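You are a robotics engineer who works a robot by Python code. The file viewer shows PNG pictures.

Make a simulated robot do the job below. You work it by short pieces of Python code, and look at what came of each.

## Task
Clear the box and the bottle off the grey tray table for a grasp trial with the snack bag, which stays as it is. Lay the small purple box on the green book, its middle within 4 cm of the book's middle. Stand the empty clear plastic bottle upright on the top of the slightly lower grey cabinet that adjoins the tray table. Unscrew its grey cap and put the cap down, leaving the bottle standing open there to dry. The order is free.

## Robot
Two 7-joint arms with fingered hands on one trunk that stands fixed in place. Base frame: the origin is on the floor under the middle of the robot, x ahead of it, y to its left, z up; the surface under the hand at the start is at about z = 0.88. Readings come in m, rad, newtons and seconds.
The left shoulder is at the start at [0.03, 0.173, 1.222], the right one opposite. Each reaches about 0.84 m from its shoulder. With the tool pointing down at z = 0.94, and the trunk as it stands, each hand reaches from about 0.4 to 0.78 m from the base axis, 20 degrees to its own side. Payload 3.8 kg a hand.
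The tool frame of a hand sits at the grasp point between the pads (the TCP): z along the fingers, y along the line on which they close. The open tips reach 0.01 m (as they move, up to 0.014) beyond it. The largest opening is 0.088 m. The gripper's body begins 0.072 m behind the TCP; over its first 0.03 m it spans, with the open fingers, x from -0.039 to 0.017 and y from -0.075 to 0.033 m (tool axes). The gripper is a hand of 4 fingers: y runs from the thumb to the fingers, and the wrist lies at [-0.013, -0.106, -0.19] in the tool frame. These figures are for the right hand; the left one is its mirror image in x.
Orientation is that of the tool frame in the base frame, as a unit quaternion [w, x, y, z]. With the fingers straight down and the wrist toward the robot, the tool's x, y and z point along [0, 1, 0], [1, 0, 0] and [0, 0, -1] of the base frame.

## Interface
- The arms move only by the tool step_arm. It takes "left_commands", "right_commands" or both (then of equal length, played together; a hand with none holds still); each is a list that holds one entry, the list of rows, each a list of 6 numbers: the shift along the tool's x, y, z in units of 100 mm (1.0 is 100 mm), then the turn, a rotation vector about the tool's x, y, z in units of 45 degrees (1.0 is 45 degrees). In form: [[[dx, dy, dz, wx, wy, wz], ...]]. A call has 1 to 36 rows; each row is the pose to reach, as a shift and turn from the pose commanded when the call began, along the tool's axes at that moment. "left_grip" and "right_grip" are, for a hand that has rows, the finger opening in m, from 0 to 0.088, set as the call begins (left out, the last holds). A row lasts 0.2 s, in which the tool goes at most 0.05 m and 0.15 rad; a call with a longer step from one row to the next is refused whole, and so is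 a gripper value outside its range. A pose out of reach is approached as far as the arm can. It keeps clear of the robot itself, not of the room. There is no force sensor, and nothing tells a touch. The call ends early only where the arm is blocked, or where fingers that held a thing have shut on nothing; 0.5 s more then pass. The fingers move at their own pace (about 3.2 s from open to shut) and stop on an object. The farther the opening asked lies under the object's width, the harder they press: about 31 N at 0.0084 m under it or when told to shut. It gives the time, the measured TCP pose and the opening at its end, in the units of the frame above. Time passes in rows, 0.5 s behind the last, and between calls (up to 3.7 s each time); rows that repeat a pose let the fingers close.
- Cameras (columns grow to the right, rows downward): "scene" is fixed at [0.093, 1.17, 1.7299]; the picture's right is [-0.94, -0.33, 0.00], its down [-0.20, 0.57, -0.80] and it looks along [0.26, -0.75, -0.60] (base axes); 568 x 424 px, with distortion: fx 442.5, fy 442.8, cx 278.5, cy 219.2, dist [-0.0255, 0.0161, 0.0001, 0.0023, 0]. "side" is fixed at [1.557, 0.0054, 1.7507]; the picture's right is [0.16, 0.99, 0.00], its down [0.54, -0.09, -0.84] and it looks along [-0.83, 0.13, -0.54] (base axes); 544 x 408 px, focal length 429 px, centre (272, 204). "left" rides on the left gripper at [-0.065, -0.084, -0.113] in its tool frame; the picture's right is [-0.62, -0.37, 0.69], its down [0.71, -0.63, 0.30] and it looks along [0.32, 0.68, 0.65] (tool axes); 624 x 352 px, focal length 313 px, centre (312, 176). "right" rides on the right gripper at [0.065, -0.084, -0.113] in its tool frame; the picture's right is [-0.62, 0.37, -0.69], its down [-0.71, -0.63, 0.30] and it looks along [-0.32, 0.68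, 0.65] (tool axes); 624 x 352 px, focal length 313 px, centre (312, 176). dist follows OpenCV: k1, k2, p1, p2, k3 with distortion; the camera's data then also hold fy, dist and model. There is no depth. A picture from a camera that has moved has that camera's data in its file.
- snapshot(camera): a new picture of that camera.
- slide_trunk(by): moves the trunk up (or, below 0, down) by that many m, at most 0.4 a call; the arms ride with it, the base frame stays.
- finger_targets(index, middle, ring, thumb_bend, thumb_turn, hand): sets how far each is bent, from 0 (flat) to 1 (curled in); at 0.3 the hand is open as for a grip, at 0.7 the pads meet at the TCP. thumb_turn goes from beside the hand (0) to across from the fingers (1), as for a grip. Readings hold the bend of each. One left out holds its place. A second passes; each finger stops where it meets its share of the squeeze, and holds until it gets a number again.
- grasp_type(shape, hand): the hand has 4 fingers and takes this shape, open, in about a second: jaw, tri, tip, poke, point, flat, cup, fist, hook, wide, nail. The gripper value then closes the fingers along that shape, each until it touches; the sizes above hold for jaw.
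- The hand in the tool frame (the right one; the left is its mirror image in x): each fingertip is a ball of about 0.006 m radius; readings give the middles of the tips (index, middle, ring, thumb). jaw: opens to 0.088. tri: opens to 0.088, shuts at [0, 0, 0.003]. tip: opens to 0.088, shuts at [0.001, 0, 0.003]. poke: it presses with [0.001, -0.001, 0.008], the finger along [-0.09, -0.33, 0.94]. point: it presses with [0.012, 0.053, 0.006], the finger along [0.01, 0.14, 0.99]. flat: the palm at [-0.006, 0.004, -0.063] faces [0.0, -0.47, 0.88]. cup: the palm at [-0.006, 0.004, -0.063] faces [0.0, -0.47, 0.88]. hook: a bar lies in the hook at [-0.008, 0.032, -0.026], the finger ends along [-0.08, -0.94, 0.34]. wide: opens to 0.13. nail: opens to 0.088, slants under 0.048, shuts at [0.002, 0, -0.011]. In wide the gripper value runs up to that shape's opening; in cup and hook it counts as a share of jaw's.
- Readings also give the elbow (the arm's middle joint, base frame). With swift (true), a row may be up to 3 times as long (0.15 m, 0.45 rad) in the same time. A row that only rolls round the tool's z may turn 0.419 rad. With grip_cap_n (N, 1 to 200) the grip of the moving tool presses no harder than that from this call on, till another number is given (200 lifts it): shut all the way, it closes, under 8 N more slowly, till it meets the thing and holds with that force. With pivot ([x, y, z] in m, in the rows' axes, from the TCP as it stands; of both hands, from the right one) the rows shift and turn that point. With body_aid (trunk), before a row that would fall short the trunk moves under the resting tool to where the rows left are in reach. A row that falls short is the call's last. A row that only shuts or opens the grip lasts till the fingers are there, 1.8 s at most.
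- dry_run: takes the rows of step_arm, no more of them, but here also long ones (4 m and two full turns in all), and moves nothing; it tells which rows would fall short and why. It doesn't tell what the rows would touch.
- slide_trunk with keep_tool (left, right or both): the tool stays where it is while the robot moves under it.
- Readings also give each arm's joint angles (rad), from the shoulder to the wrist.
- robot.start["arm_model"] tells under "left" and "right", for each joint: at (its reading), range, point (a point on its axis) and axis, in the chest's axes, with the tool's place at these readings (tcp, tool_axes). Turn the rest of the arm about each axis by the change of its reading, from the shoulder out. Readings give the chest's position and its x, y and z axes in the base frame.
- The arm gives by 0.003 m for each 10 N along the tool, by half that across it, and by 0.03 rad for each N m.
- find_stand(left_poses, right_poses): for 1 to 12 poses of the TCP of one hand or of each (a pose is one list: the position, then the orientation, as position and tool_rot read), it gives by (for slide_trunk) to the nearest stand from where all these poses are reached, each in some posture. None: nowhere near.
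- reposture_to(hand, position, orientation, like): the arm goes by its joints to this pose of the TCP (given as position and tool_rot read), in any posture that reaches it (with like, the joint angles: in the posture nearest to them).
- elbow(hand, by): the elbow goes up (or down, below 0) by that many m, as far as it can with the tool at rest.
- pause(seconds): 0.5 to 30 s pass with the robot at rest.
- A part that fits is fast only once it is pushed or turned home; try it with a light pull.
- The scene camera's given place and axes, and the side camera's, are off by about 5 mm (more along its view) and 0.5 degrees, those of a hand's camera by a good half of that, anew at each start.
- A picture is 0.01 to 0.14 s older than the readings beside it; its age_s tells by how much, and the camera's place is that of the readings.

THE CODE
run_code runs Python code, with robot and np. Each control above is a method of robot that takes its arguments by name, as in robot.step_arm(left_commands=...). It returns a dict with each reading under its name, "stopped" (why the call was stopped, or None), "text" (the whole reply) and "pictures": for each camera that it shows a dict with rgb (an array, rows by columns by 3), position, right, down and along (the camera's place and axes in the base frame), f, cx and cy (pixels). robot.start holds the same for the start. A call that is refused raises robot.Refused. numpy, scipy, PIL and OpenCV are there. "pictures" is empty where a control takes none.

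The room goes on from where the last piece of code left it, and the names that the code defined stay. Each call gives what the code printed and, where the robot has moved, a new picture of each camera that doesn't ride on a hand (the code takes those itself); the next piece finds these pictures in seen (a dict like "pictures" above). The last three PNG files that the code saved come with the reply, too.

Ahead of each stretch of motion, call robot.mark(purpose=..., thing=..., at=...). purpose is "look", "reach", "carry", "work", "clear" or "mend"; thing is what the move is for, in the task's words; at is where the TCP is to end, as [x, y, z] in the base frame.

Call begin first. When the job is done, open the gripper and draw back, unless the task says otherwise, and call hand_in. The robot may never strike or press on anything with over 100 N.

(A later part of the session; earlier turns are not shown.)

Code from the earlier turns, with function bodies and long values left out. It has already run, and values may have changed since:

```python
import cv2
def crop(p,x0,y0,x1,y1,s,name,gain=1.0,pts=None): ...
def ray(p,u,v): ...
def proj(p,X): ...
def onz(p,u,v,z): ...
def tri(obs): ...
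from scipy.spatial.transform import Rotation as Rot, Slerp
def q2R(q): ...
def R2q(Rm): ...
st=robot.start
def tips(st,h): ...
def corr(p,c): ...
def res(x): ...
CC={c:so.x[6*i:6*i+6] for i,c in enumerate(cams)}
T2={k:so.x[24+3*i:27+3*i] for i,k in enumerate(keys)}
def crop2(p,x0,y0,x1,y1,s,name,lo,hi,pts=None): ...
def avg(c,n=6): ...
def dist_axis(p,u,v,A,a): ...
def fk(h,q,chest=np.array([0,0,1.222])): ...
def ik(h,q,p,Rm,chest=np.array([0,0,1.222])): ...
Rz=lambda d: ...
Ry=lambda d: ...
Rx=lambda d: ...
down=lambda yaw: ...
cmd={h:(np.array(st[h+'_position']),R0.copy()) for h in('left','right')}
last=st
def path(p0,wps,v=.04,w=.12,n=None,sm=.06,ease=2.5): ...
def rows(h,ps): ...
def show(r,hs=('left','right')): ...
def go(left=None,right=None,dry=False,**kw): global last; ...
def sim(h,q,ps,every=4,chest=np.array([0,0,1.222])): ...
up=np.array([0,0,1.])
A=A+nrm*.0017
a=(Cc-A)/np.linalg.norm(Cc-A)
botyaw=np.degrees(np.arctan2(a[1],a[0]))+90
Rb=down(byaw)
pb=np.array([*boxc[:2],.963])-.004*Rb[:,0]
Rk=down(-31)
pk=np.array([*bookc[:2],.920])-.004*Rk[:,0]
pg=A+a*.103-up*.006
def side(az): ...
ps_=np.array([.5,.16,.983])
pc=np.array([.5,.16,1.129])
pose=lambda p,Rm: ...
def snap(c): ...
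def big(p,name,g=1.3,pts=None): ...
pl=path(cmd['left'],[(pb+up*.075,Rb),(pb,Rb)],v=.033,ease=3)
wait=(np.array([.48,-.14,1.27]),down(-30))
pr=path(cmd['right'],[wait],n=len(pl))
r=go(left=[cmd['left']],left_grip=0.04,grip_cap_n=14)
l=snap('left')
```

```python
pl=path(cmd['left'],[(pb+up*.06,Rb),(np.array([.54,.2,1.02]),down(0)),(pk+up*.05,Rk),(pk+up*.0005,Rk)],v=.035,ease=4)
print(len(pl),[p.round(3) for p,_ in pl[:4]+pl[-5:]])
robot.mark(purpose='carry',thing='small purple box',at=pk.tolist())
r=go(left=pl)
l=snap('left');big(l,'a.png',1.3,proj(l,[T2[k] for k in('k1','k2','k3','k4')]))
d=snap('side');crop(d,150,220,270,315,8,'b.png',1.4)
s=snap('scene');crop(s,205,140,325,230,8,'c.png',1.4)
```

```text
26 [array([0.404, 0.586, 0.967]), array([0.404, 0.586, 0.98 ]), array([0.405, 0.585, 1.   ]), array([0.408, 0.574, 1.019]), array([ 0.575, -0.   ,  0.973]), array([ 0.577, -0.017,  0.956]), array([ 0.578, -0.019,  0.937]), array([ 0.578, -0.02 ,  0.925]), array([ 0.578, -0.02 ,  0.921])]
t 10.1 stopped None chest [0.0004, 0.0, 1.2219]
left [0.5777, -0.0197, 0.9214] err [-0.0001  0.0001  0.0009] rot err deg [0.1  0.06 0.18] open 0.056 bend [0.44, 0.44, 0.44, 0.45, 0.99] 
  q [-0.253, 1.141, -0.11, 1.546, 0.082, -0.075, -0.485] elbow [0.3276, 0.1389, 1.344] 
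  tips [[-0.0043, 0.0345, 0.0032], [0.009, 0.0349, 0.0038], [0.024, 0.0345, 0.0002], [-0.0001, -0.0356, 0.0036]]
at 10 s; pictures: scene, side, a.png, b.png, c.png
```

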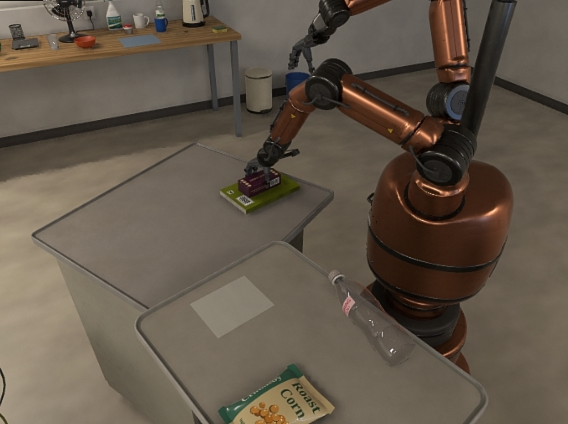

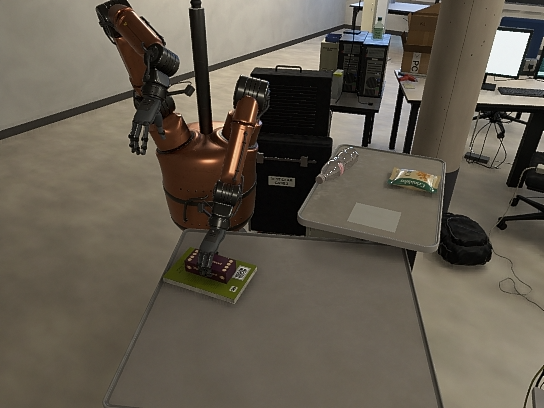

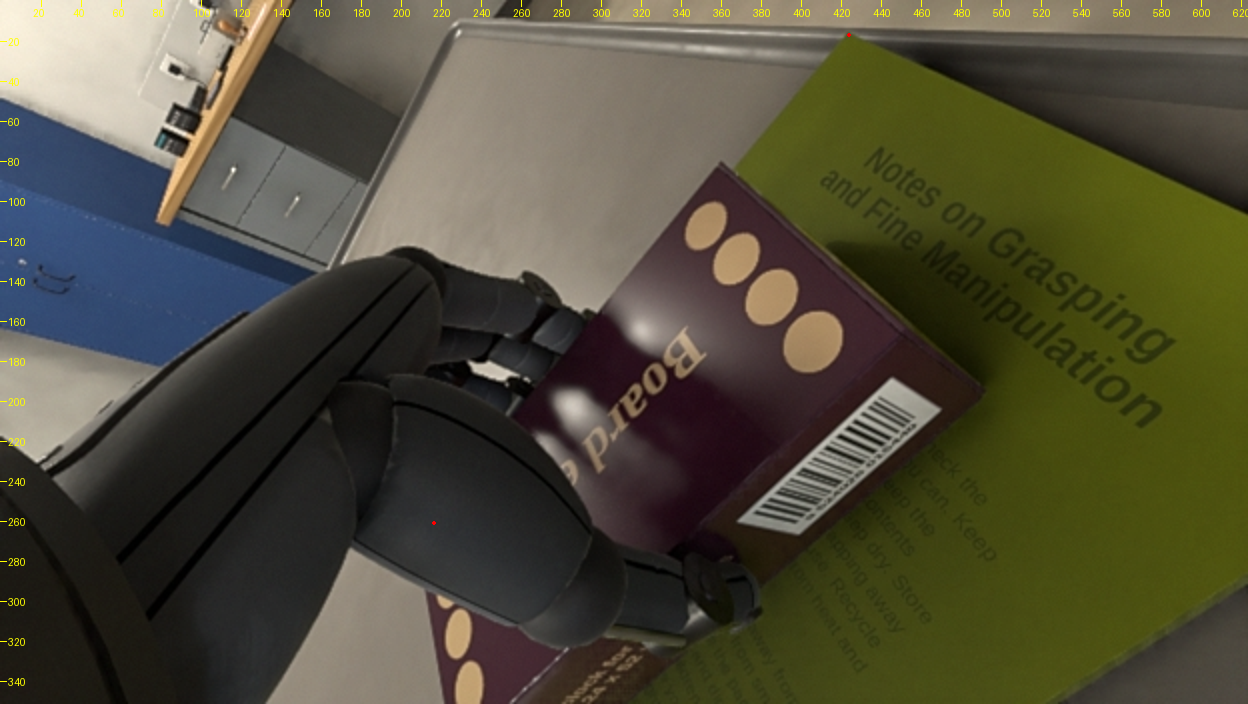

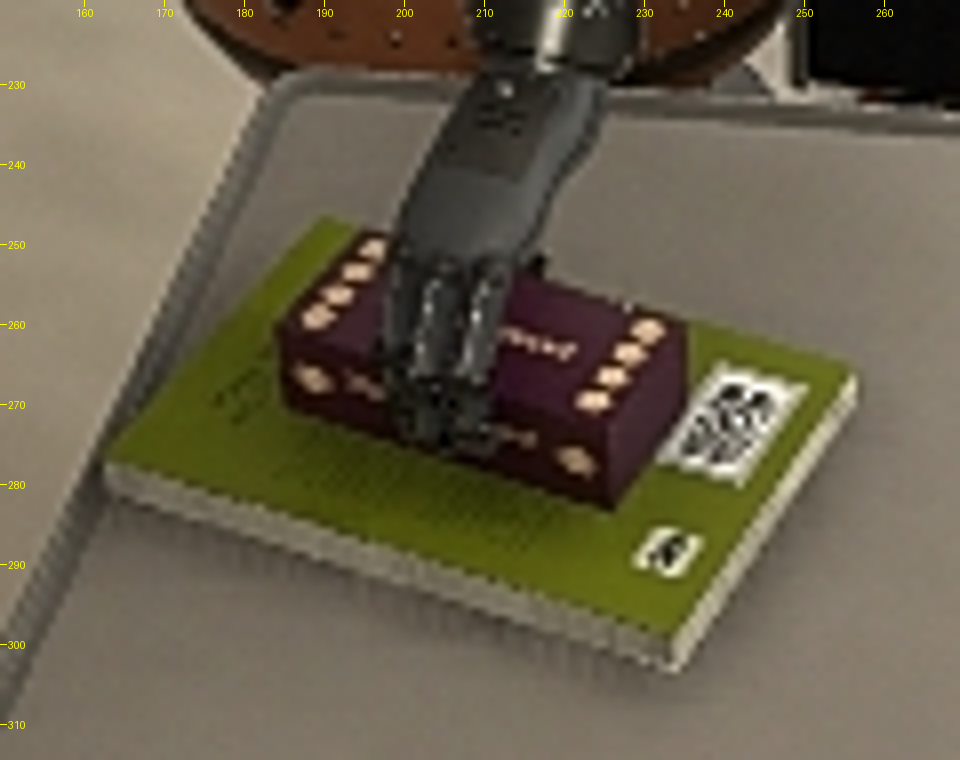

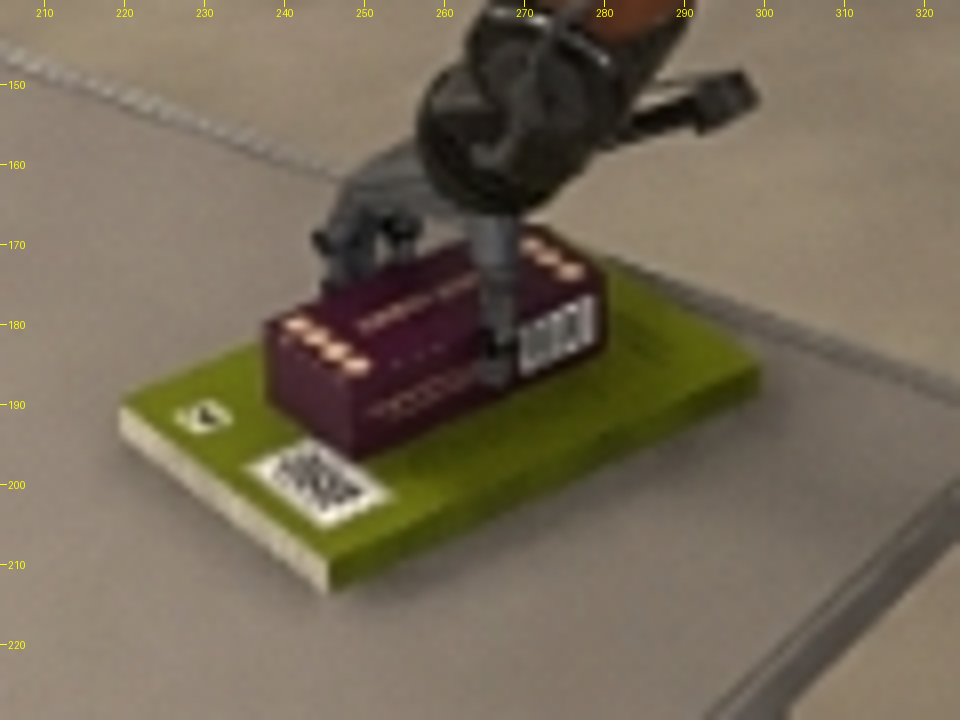

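```python
tilt=12;roll=14
G=Ry(tilt)@Rx(roll)
Rg=down(botyaw)@G
sg=.103
pg=A+a*sg+Rg[:,2]*.004
Rup=np.array([[0,0,1],[0,1,0],[-1,0,0.]])
side=lambda az:Rz(az)@Rup@G
mid=lambda Ra,Rb_,f:Slerp([0,1],Rot.from_matrix([Ra,Rb_]))(f).as_matrix()
appr=(down(botyaw)@Rx(roll))[:,2]
pre=pg-appr*.075
print(pg,pre)
p1=path(cmd['left'],[(pk+up*.065,Rk),(np.array([.50,.24,1.05]),mid(Rk,Rg,.45)),(np.array([.33,.44,1.07]),mid(Rk,Rg,.8)),(pre,Rg)],v=.038,ease=3)
p2=path((pre,Rg),[(pg,Rg)],v=.02)
Rs=side(-40);ps_=np.array([.50,.165,.983])
p3=path((pg,Rg),[(pg+up*.045+np.array([.01,.01,0]),Rg),(np.array([.36,.43,1.10]),mid(Rg,Rs,.45)),(ps_+up*.08,Rs),(ps_+up*.02,Rs)],v=.035,w=.11,ease=3)
q=last['left_joint angles']
for p_ in(p1,p2,p3):q=sim('left',q,p_,every=3);print()
r=go(left=p1[1::2]+p1[-1:]+p2[-1:]+p3[1::2]+p3[-1:],dry=True)
```

```text
[0.1165 0.5048 0.9755] [0.1291 0.5179 1.0483]
0 [-0.25  1.13 -0.11  1.55  0.08 -0.07 -0.49] 0.0 elb [0.33 0.14 1.35] wr [0.49 0.05 1.12]
3 [-0.33  0.94 -0.2   1.67  0.13  0.   -0.45] 0.0 elb [0.3  0.15 1.4 ] wr [0.48 0.07 1.18]
6 [-0.36  0.76 -0.39  1.88  0.19  0.01 -0.38] 0.0 elb [0.26 0.18 1.45] wr [0.45 0.14 1.22]
9 [-0.41  0.63 -0.63  1.98  0.23  0.08 -0.34] 0.0 elb [0.23 0.2  1.47] wr [0.43 0.22 1.25]
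12 [-0.45  0.5  -0.87  2.12  0.21  0.09 -0.32] 0.0 elb [0.2  0.22 1.5 ] wr [0.38 0.29 1.26]
15 [-0.47  0.4  -1.11  2.21  0.17  0.1  -0.33] 0.0 elb [0.17 0.24 1.51] wr [0.32 0.35 1.27]
18 [-0.45  0.3  -1.34  2.29  0.11  0.08 -0.37] 0.0 elb [0.14 0.27 1.51] wr [0.25 0.41 1.27]
21 [-0.39  0.16 -1.54  2.38  0.02 -0.01 -0.45] 0.0001 elb [0.09 0.29 1.52] wr [0.16 0.44 1.26]
24 [-0.22  0.09 -1.52  2.39 -0.03 -0.04 -0.5 ] 0.0001 elb [0.07 0.31 1.51] wr [0.11 0.46 1.26]

0 [-0.12  0.09 -1.42  2.39 -0.03 -0.05 -0.5 ] 0.0001 elb [0.07 0.31 1.51] wr [0.11 0.45 1.25]
3 [ 0.57  0.19 -0.77  2.43 -0.27 -0.22 -0.25] 0.0001 elb [0.09 0.34 1.49] wr [0.1  0.45 1.21]
6 [ 0.68  0.3  -0.69  2.44 -0.34 -0.34 -0.17] 0.0001 elb [0.11 0.36 1.47] wr [0.1  0.44 1.18]

0 [ 0.67  0.28 -0.7   2.44 -0.33 -0.32 -0.18] 0.0 elb [0.11 0.36 1.48] wr [0.1  0.44 1.19]
3 [ 0.56  0.08 -0.68  2.38 -0.26 -0.04 -0.2 ] 0.0001 elb [0.06 0.33 1.51] wr [0.13 0.45 1.24]
6 [ 1.44  0.06  0.4   2.28  0.42  0.16 -0.66] 0.0 elb [0.05 0.33 1.51] wr [0.18 0.46 1.27]
9 [ 1.43  0.12  0.56  2.18  0.72  0.27 -0.74] 0.0 elb [0.06 0.34 1.5 ] wr [0.22 0.46 1.28]
12 [ 1.71  0.34  1.03  2.27  1.66  0.15 -1.57] 0.0001 elb [0.04 0.4  1.46] wr [0.25 0.42 1.24]
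15 [ 1.27  0.49  0.7   2.38  2.41  0.53 -2.22] 0.0001 elb [0.1  0.42 1.42] wr [0.27 0.35 1.18]
18 [ 1.05  0.84  0.65  2.35  2.55  0.89 -2.41] 0.0 elb [0.18 0.44 1.33] wr [0.29 0.28 1.11]
21 [ 1.01  1.1   0.57  2.22  2.43  0.99 -2.47] 0.0 elb [0.21 0.44 1.25] wr [0.3  0.25 1.04]
22 [ 1.01  1.12  0.57  2.21  2.42  0.99 -2.47] 0.0001 elb [0.21 0.44 1.24] wr [0.3  0.25 1.03]

every row is in reach
left fingertips at the last pose, as now bent (base frame): [[0.53, 0.182, 1.006], [0.528, 0.184, 0.992], [0.524, 0.188, 0.979], [0.473, 0.141, 1.004]]
at 10 s; pictures: scene, side
```

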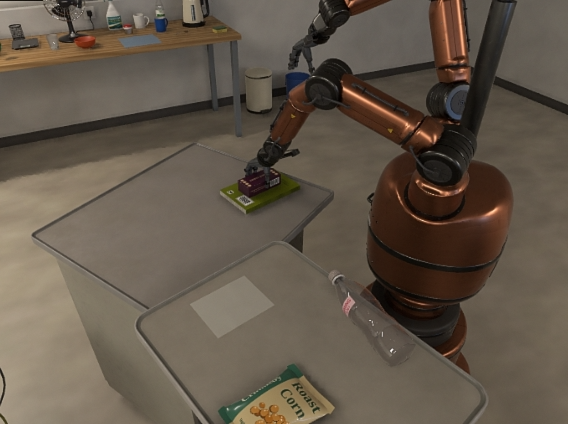

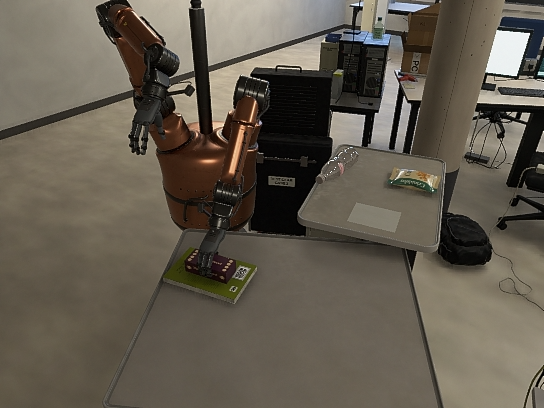

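```python
robot.mark(purpose='clear',thing='small purple box',at=pk.tolist())
r=go(left=[cmd['left']],left_grip=0.088)
assert r['left_opening']>.08
robot.mark(purpose='reach',thing='empty clear plastic bottle',at=pg.tolist())
r=go(left=p1)
prof=[(0,.034),(.01,.0372),(.03,.0378),(.06,.036),(.08,.0337),(.097,.0325),(.125,.037),(.145,.038),(.171,.0353),(.203,.0273),(.226,.016),(.234,.018),(.24,.0153),(.256,.0153)]
def rings(A,a,prof=prof,n=36):
    e=np.cross(a,[.3,.5,.8]);e/=np.linalg.norm(e);f=np.cross(a,e)
    return np.array([A+a*s+r*(np.cos(t)*e+np.sin(t)*f) for s,r in prof for t in np.linspace(0,2*np.pi,n,endpoint=False)])
l=snap('left');big(l,'a.png',1.3,proj(l,rings(A,a)));big(l,'b.png',1.3)
s=snap('scene');crop(s,300,230,440,375,6,'c.png',1.4)
```

```text
t 11.7 stopped None chest [0.0004, 0.0, 1.2219]
left [0.5776, -0.0197, 0.9218] err [-0.0002  0.0001  0.0013] rot err deg [0.1  0.06 0.18] open 0.0818 bend [0.3, 0.3, 0.3, 0.36, 0.97] 
  q [-0.255, 1.14, -0.11, 1.546, 0.082, -0.075, -0.485] elbow [0.3254, 0.1378, 1.3458] 
  tips [[-0.0051, 0.049, 0.0016], [0.009, 0.0502, 0.0038], [0.0229, 0.0507, 0.0002], [0.0006, -0.05, 0.0012]]
t 17.7 stopped None chest [0.0002, 0.0001, 1.2219]
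left [0.1285, 0.5167, 1.0488] err [-0.0006 -0.0012  0.0005] rot err deg [-0.09  0.05 -0.3 ] open 0.0819 bend [0.3, 0.3, 0.3, 0.36, 0.97] 
  q [-0.278, 0.082, -1.576, 2.389, -0.089, -0.035, -0.445] elbow [0.0653, 0.3102, 1.516] 
  tips [[-0.0051, 0.049, 0.0016], [0.009, 0.0502, 0.0038], [0.0229, 0.0507, 0.0002], [0.0006, -0.05, 0.0012]]
at 20 s; pictures: scene, side, a.png, b.png, c.png
```

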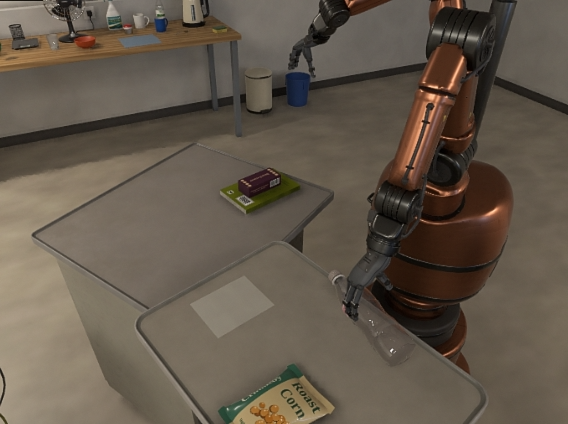

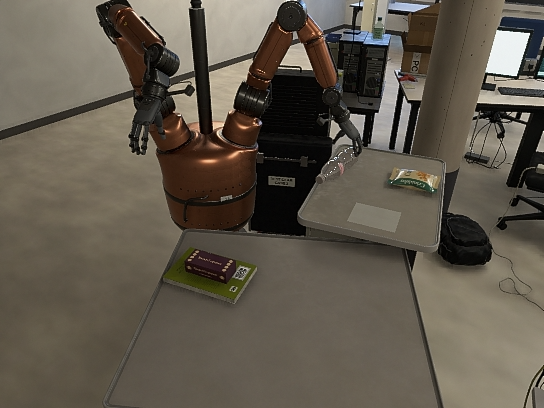

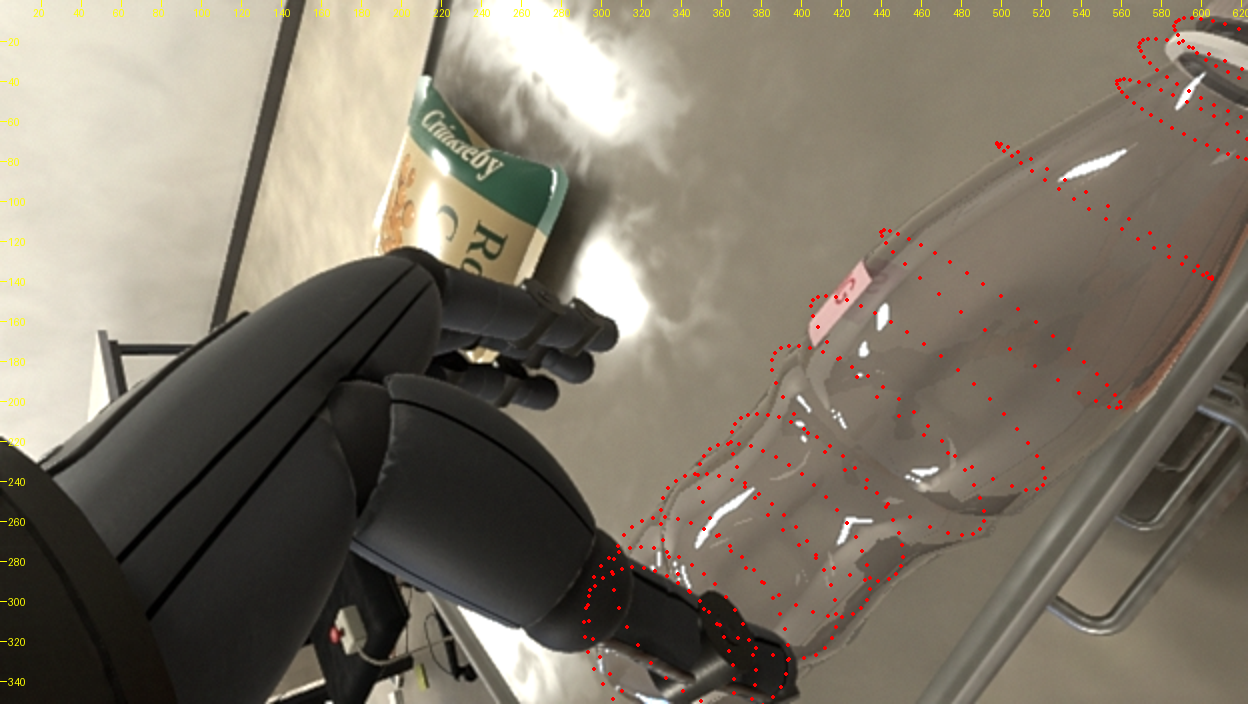

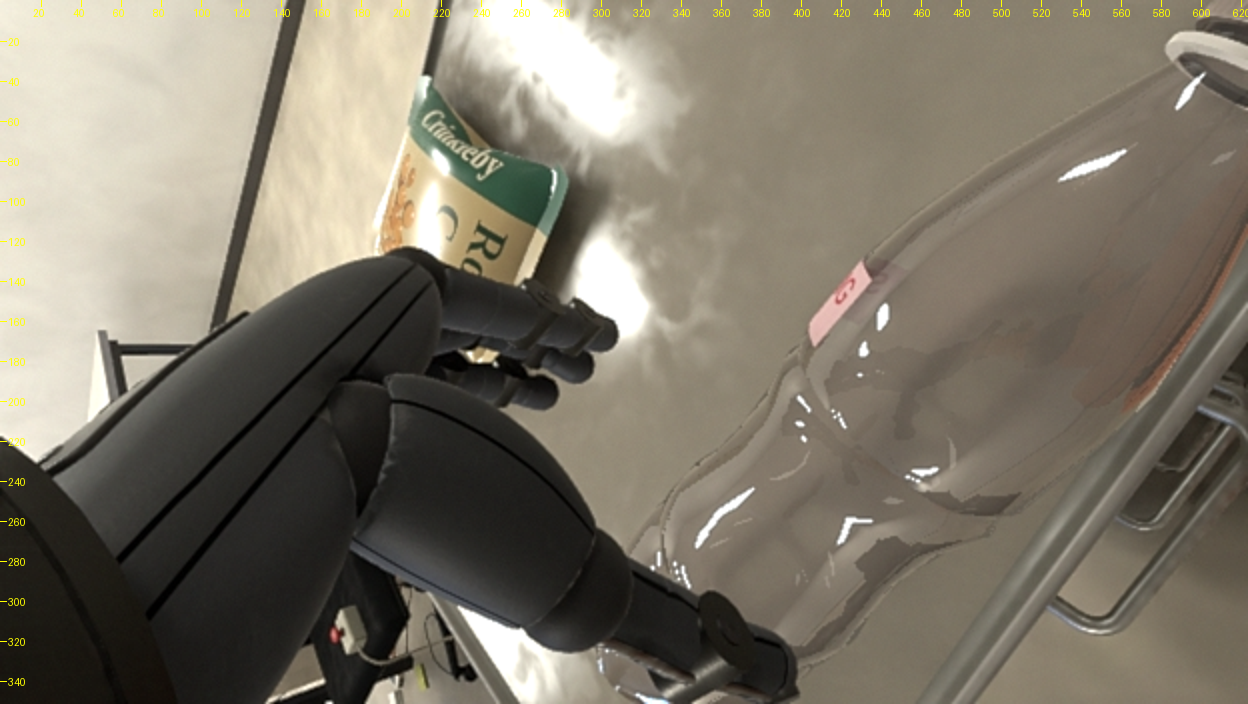

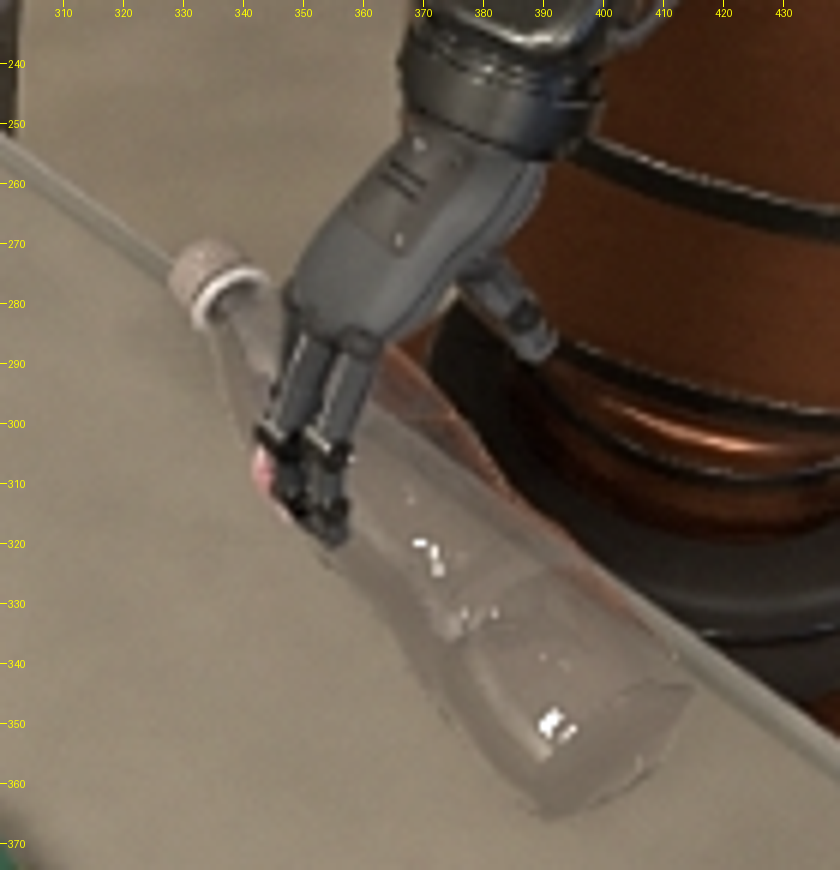

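```python
lu=[(583,33),(540,57),(500,80),(460,106),(431,131),(403,162),(395,178),(380,200),(365,217),(340,240),(315,275)]
ll=[(603,168),(570,203),(545,228),(510,255),(480,272),(460,281),(440,303),(425,322),(400,336)]
for pp in(lu,ll):print([tuple(np.round(dist_axis(l,u,v,A,a),4).tolist()) for u,v in pp])
Lpre=l
crop2(l,300,120,624,352,4,'a.png',50,160)
print(last['text'])
```

```text
[(0.2325, -0.0103), (0.217, -0.0169), (0.2003, -0.0237), (0.1803, -0.0305), (0.1614, -0.0338), (0.1376, -0.0349), (0.1264, -0.0325), (0.1084, -0.0308), (0.0919, -0.0312), (0.065, -0.0342), (0.0249, -0.0319)]
[(0.1931, 0.0352), (0.1739, 0.0379), (0.1584, 0.0396), (0.1371, 0.0394), (0.1187, 0.037), (0.106, 0.0344), (0.0869, 0.0367), (0.0705, 0.0397), (0.0479, 0.0372)]
time: 17.7
left_position: [0.1285, 0.5167, 1.0488]
left_tool_rot: [-0.142, 0.361, 0.919, -0.074]
left_opening: 0.0819
left_shape: jaw
left_bend: [0.3, 0.3, 0.3, 0.36, 0.97]
left_fingertips: [[-0.0051, 0.049, 0.0016], [0.009, 0.0502, 0.0038], [0.0229, 0.0507, 0.0002], [0.0006, -0.05, 0.0012]]
left_joint angles: [-0.278, 0.082, -1.576, 2.389, -0.089, -0.035, -0.445]
left_elbow: [0.0653, 0.3102, 1.516]
right_position: [0.481, -0.1401, 1.2697]
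right_tool_rot: [0.001, 0.866, 0.501, -0.001]
right_opening: 0.0875
right_shape: jaw
right_bend: [0.3, 0.3, 0.3, 0.3, 0.97]
right_fingertips: [[0.0045, 0.0494, 0.0017], [-0.0086, 0.0503, 0.002], [-0.0223, 0.05, 0.0], [-0.0003, -0.0496, 0.0006]]
right_joint angles: [-0.499, 0.22, -0.105, 1.843, -0.99, 0.993, 1.353]
right_elbow: [0.1253, -0.2354, 1.5278]
left joints allow a turn about the tool's z of: [3.665, -4.189]
trunk travel left (down, up): [-0.229, 0.361]
chest position: [0.0002, 0.0001, 1.2219]
chest axes: [[1.0, 0.0, -0.0002], [0.0, 1.0, -0.0001], [0.0002, 0.0001, 1.0]]
at 20 s; pictures: a.png
```

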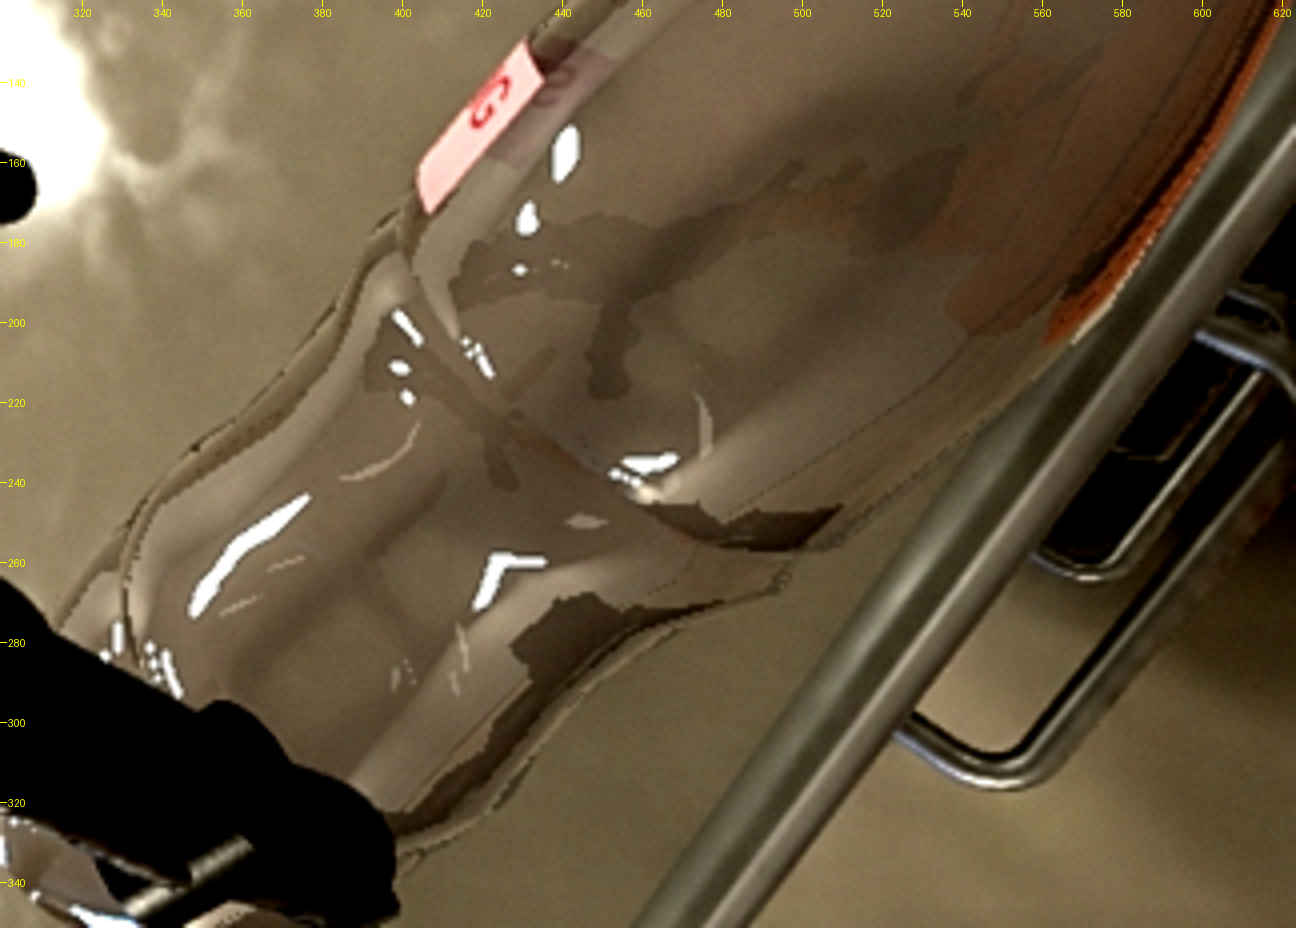

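```python
nrm=np.cross(up,a)
W=A+a*.1-nrm*.0025-up*.0006
botyaw-=.7; a=Rz(-.7)@a; A=W-a*.1
Rg=down(botyaw)@G; sg=.106
pg=A+a*sg+Rg[:,2]*.004
r=go(left=path(cmd['left'],[(pg-appr*.045,Rg),(pg,Rg)],v=.02),left_grip=.088)
l=snap('left');big(l,'a.png',1.3,proj(l,rings(A,a)))
s=snap('scene');crop(s,300,230,440,375,6,'b.png',1.4,proj(s,tips(r,'left')))
d=snap('side');crop(d,300,110,380,190,10,'c.png',1.4,proj(d,tips(r,'left')))
```

```text
t 23.6 stopped None chest [0.0001, 0.0001, 1.2219]
left [0.1165, 0.5005, 0.9736] err [-0.0004 -0.0004 -0.0013] rot err deg [-0.13  0.16 -0.12] open 0.0819 bend [0.3, 0.3, 0.3, 0.36, 0.97] 
  q [0.632, 0.304, -0.749, 2.456, -0.384, -0.36, -0.133] elbow [0.1142, 0.3597, 1.4712] 
  tips [[-0.0051, 0.049, 0.0016], [0.009, 0.0502, 0.0038], [0.0229, 0.0507, 0.0002], [0.0006, -0.05, 0.0012]]
at 26 s; pictures: scene, side, a.png, b.png, c.png
```

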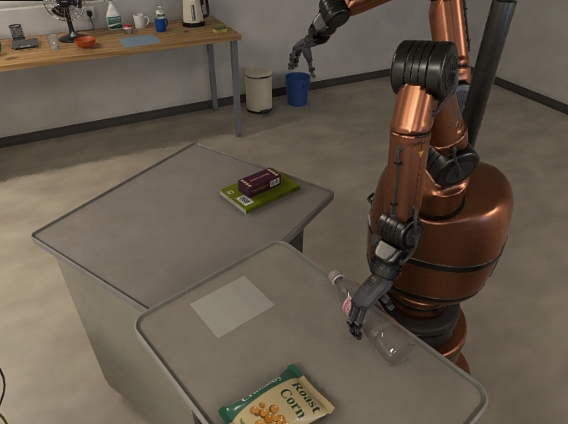

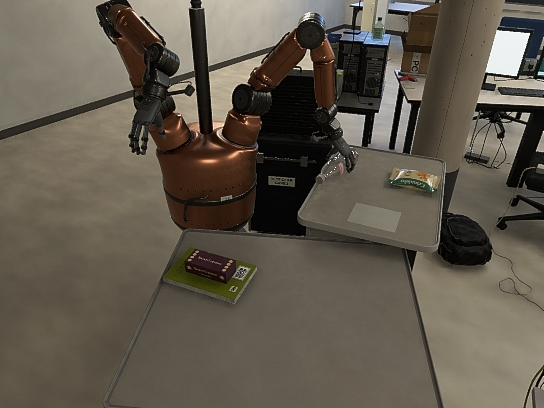

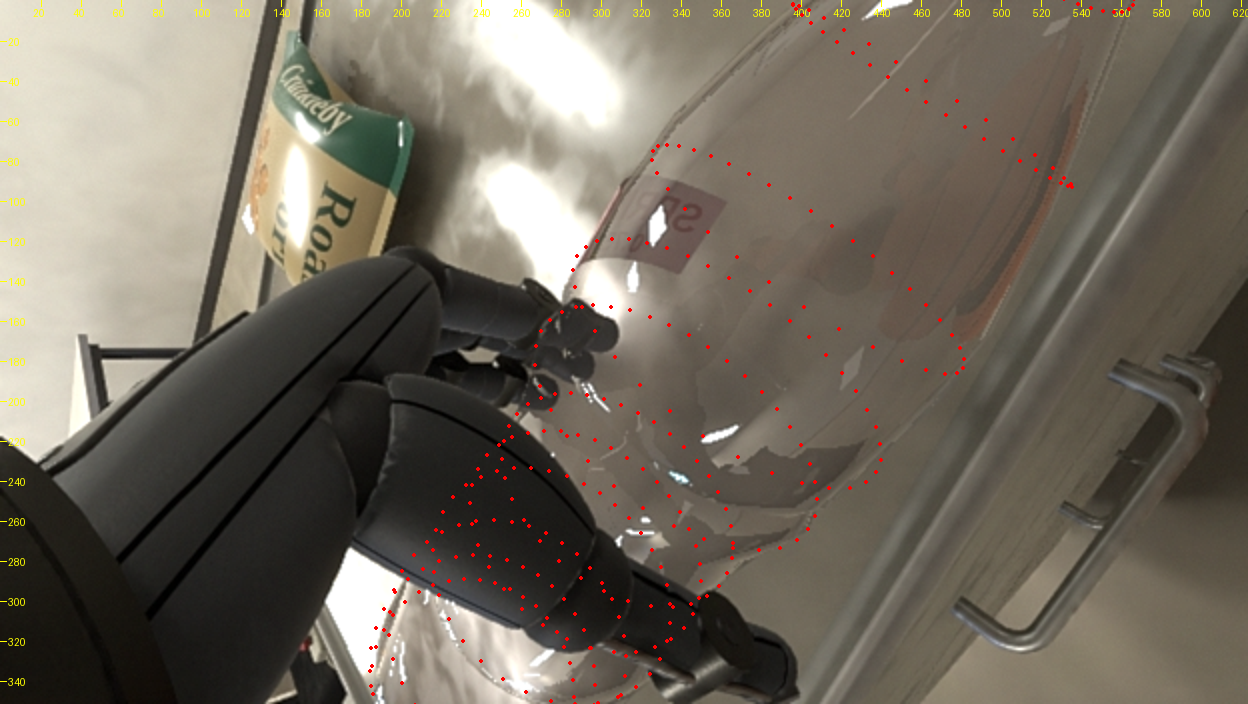

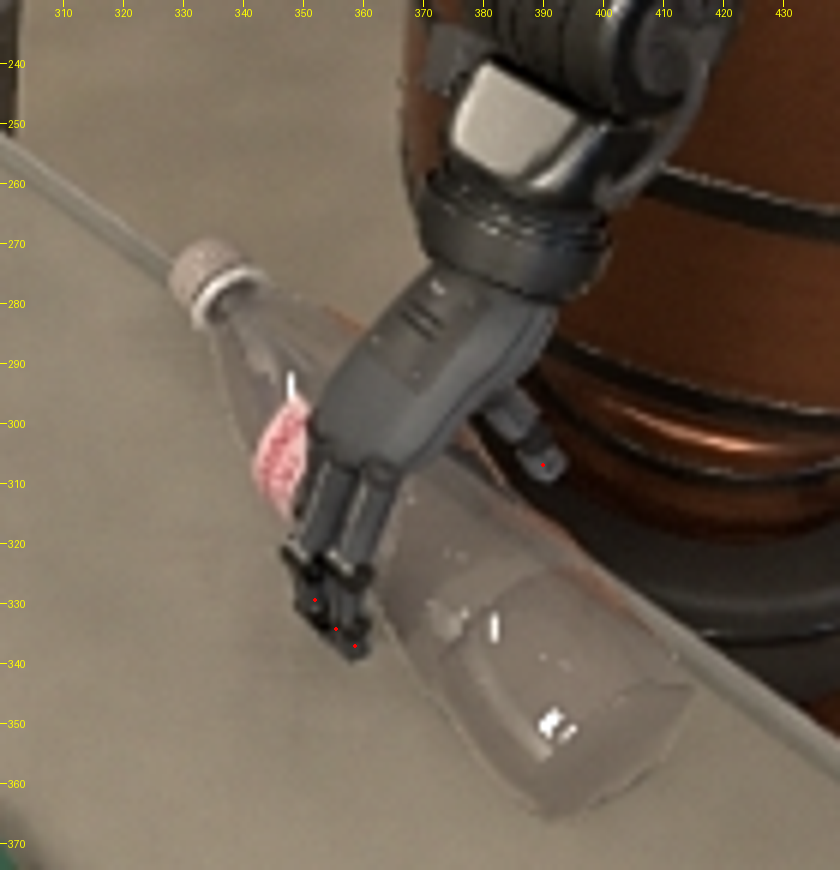

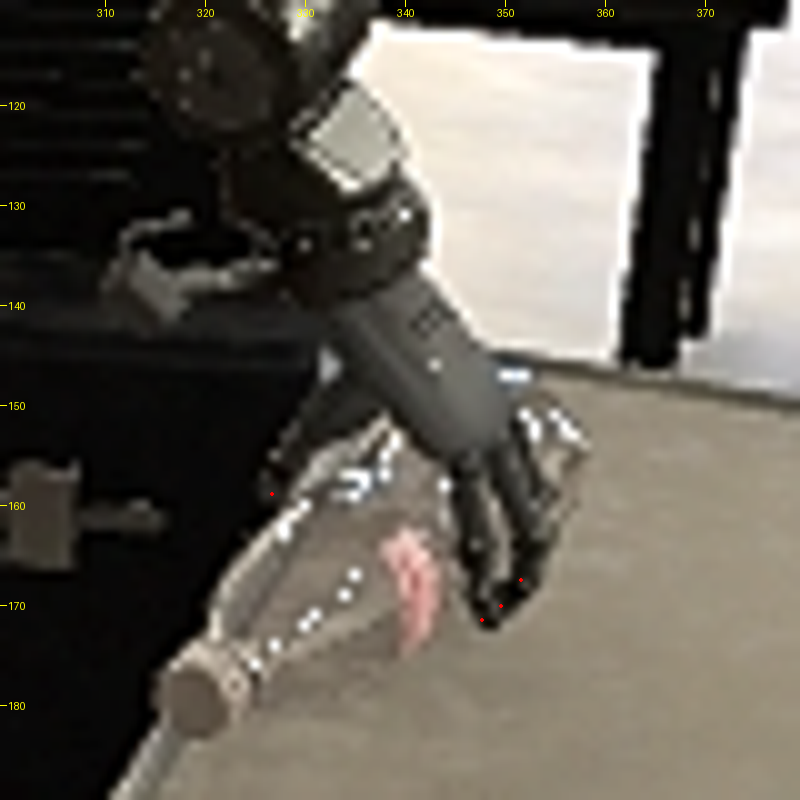

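```python
r=go(left=[cmd['left']],left_grip=0.04,grip_cap_n=22)
l=snap('left');big(l,'a.png',1.3,proj(l,rings(A,a)))
Lg=l
s=snap('scene');crop(s,300,230,440,375,6,'b.png',1.4,proj(s,tips(r,'left')))
for t in tips(r,'left'):
    v=t-A;s_=v@a;v=v-a*s_;print(round(s_,4),np.linalg.norm(v).round(4),np.degrees(np.arctan2(v[2],v@np.cross(up,a))).round(1))
```

```text
t 29.4 stopped None chest [0.0002, 0.0001, 1.2219]
left [0.1171, 0.5007, 0.9753] err [ 0.0002 -0.0002  0.0004] rot err deg [-0.13  0.16 -0.12] open 0.0581 bend [0.42, 0.42, 0.41, 0.46, 0.99] 
  q [0.63, 0.305, -0.749, 2.454, -0.382, -0.36, -0.133] elbow [0.1142, 0.3597, 1.4712] 
  tips [[-0.0044, 0.0368, 0.0038], [0.0097, 0.0363, 0.0043], [0.023, 0.0392, 0.0003], [-0.0017, -0.0328, 0.0022]]
0.1073 0.0377 -26.4
0.0934 0.0361 -23.1
0.081 0.038 -12.6
0.1083 0.0333 176.5
at 29 s; pictures: scene, side, a.png, b.png
```

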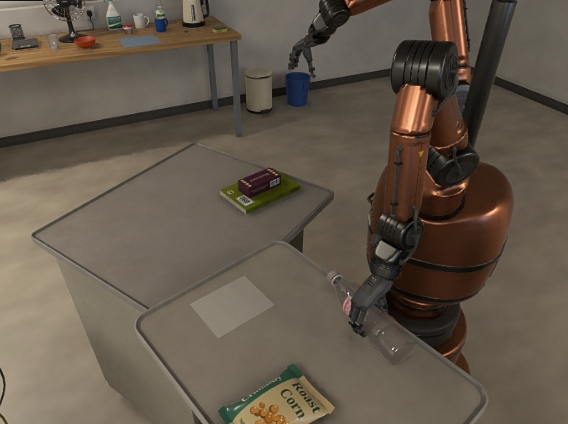

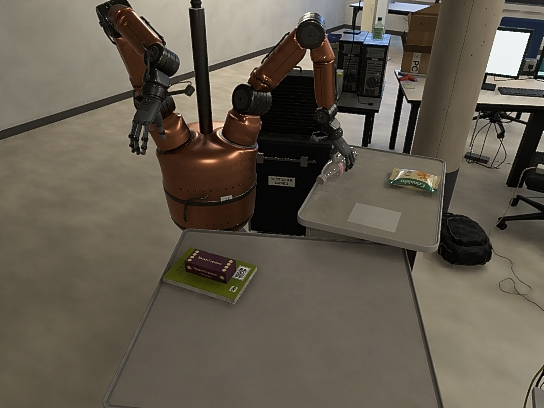

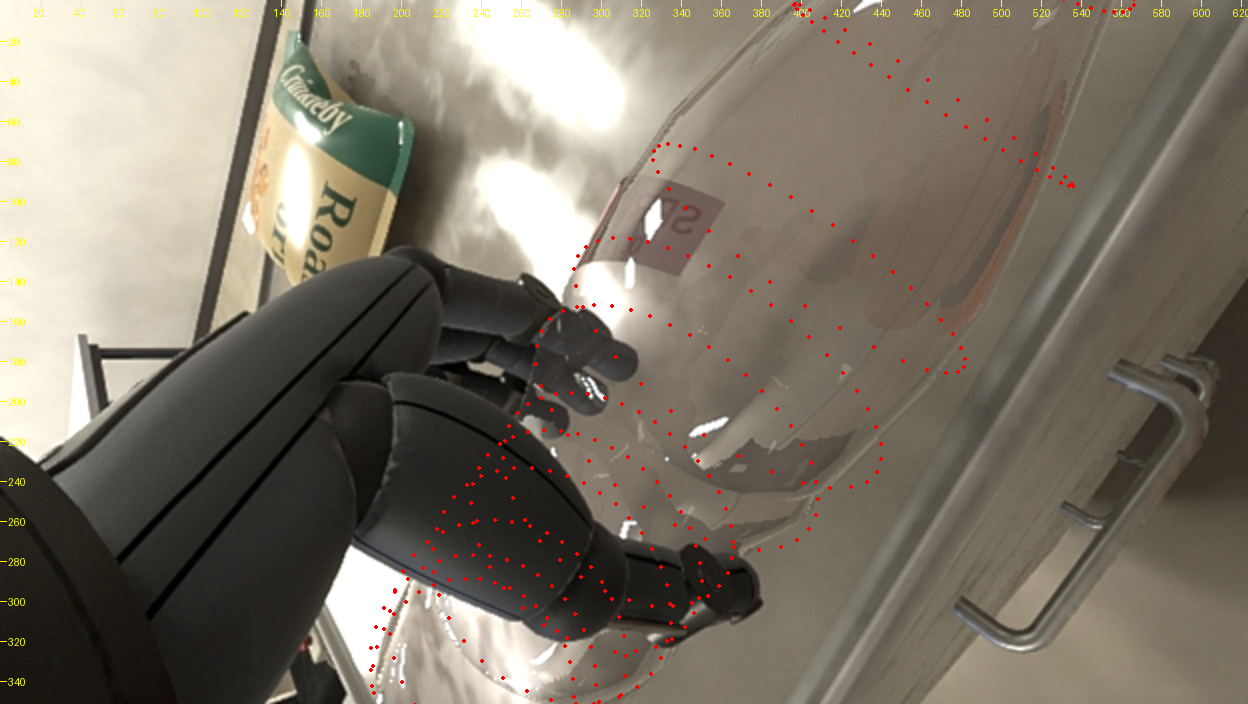

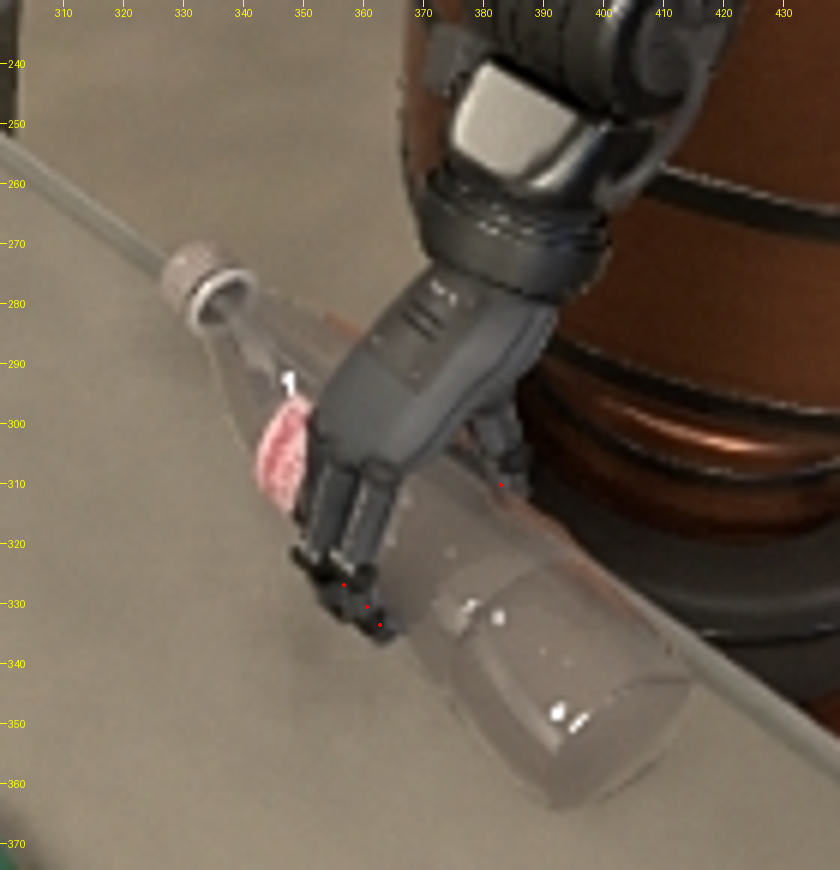

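```python
tray=np.array([(0.412,0.27),(0.64,0.66),(0.095,0.973),(-0.13,0.58)],np.float32)
Bloc=(rings(A,a)-pg)@Rg
def clr(ps):
    out=[]
    for p,Rm in ps:
        X=p+Bloc@Rm.T
        dd=np.array([max(0,-cv2.pointPolygonTest(tray,(float(x),float(y)),True)) for x,y,_ in X])
        out.append(float(np.min(np.where(dd>0,np.hypot(dd,np.maximum(0,X[:,2]-.952)),X[:,2]-.952)).round(3)))
    return out
Rs=side(-42);ps_=np.array([.502,.162,.8805+sg])
p3=path((pg,Rg),[(pg+up*.055+np.array([.012,.012,0]),Rg),(np.array([.36,.43,1.11]),mid(Rg,Rs,.45)),(ps_+up*.105,Rs),(ps_+up*.025,Rs)],v=.03,w=.095,ease=3)
print(len(p3),clr(p3))
r=go(left=p3,dry=True)
```

```text
27 [-0.007, 0.007, 0.029, 0.044, 0.047, 0.049, 0.051, 0.054, 0.056, 0.058, 0.062, 0.064, 0.062, 0.056, 0.051, 0.046, 0.042, 0.039, 0.046, 0.05, 0.059, 0.083, 0.101, 0.1, 0.099, 0.099, 0.099]
every row is in reach
left fingertips at the last pose, as now bent (base frame): [[0.535, 0.179, 1.014], [0.532, 0.181, 1.001], [0.531, 0.187, 0.987], [0.477, 0.141, 1.014]]
at 29 s; pictures: scene, side
```

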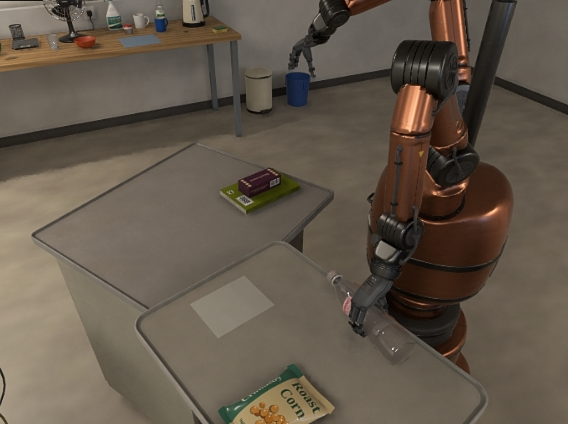

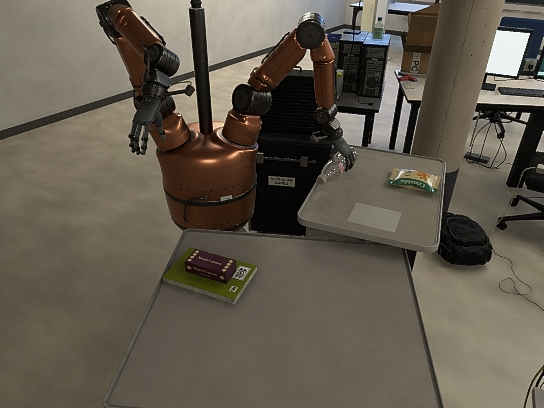

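```python
robot.mark(purpose='carry',thing='empty clear plastic bottle',at=ps_.tolist())
r=go(left=p3)
meas=lambda r,h:(np.array(r[h+'_position']),q2R(r[h+'_tool_rot']))
p_,R_=meas(r,'left'); X=p_+Bloc@R_.T
l=snap('left');big(l,'a.png',1.3,proj(l,X))
s=avg('scene');c=proj(s,p_+up*.03)[0].astype(int);crop(s,c[0]-55,c[1]-60,c[0]+55,c[1]+60,8,'b.png',1.4)
d=avg('side');c=proj(d,p_+up*.03)[0].astype(int);crop(d,c[0]-55,c[1]-60,c[0]+55,c[1]+60,8,'c.png',1.4)
```

```text
t 35.3 stopped None chest [-0.0001, -0.0005, 1.221]
left [0.502, 0.1626, 1.0112] err [ 0.      0.0006 -0.0003] rot err deg [-0.1   0.1   0.04] open 0.0535 bend [0.42, 0.43, 0.41, 0.49, 0.99] 
  q [0.494, 0.948, 0.026, 2.211, 2.431, 1.281, -2.028] elbow [0.2799, 0.353, 1.3237] 
  tips [[-0.0053, 0.036, 0.0025], [0.0095, 0.0359, 0.0023], [0.0234, 0.0386, -0.0002], [0.0005, -0.034, 0.0032]]
at 35 s; pictures: scene, side, a.png, b.png, c.png
```

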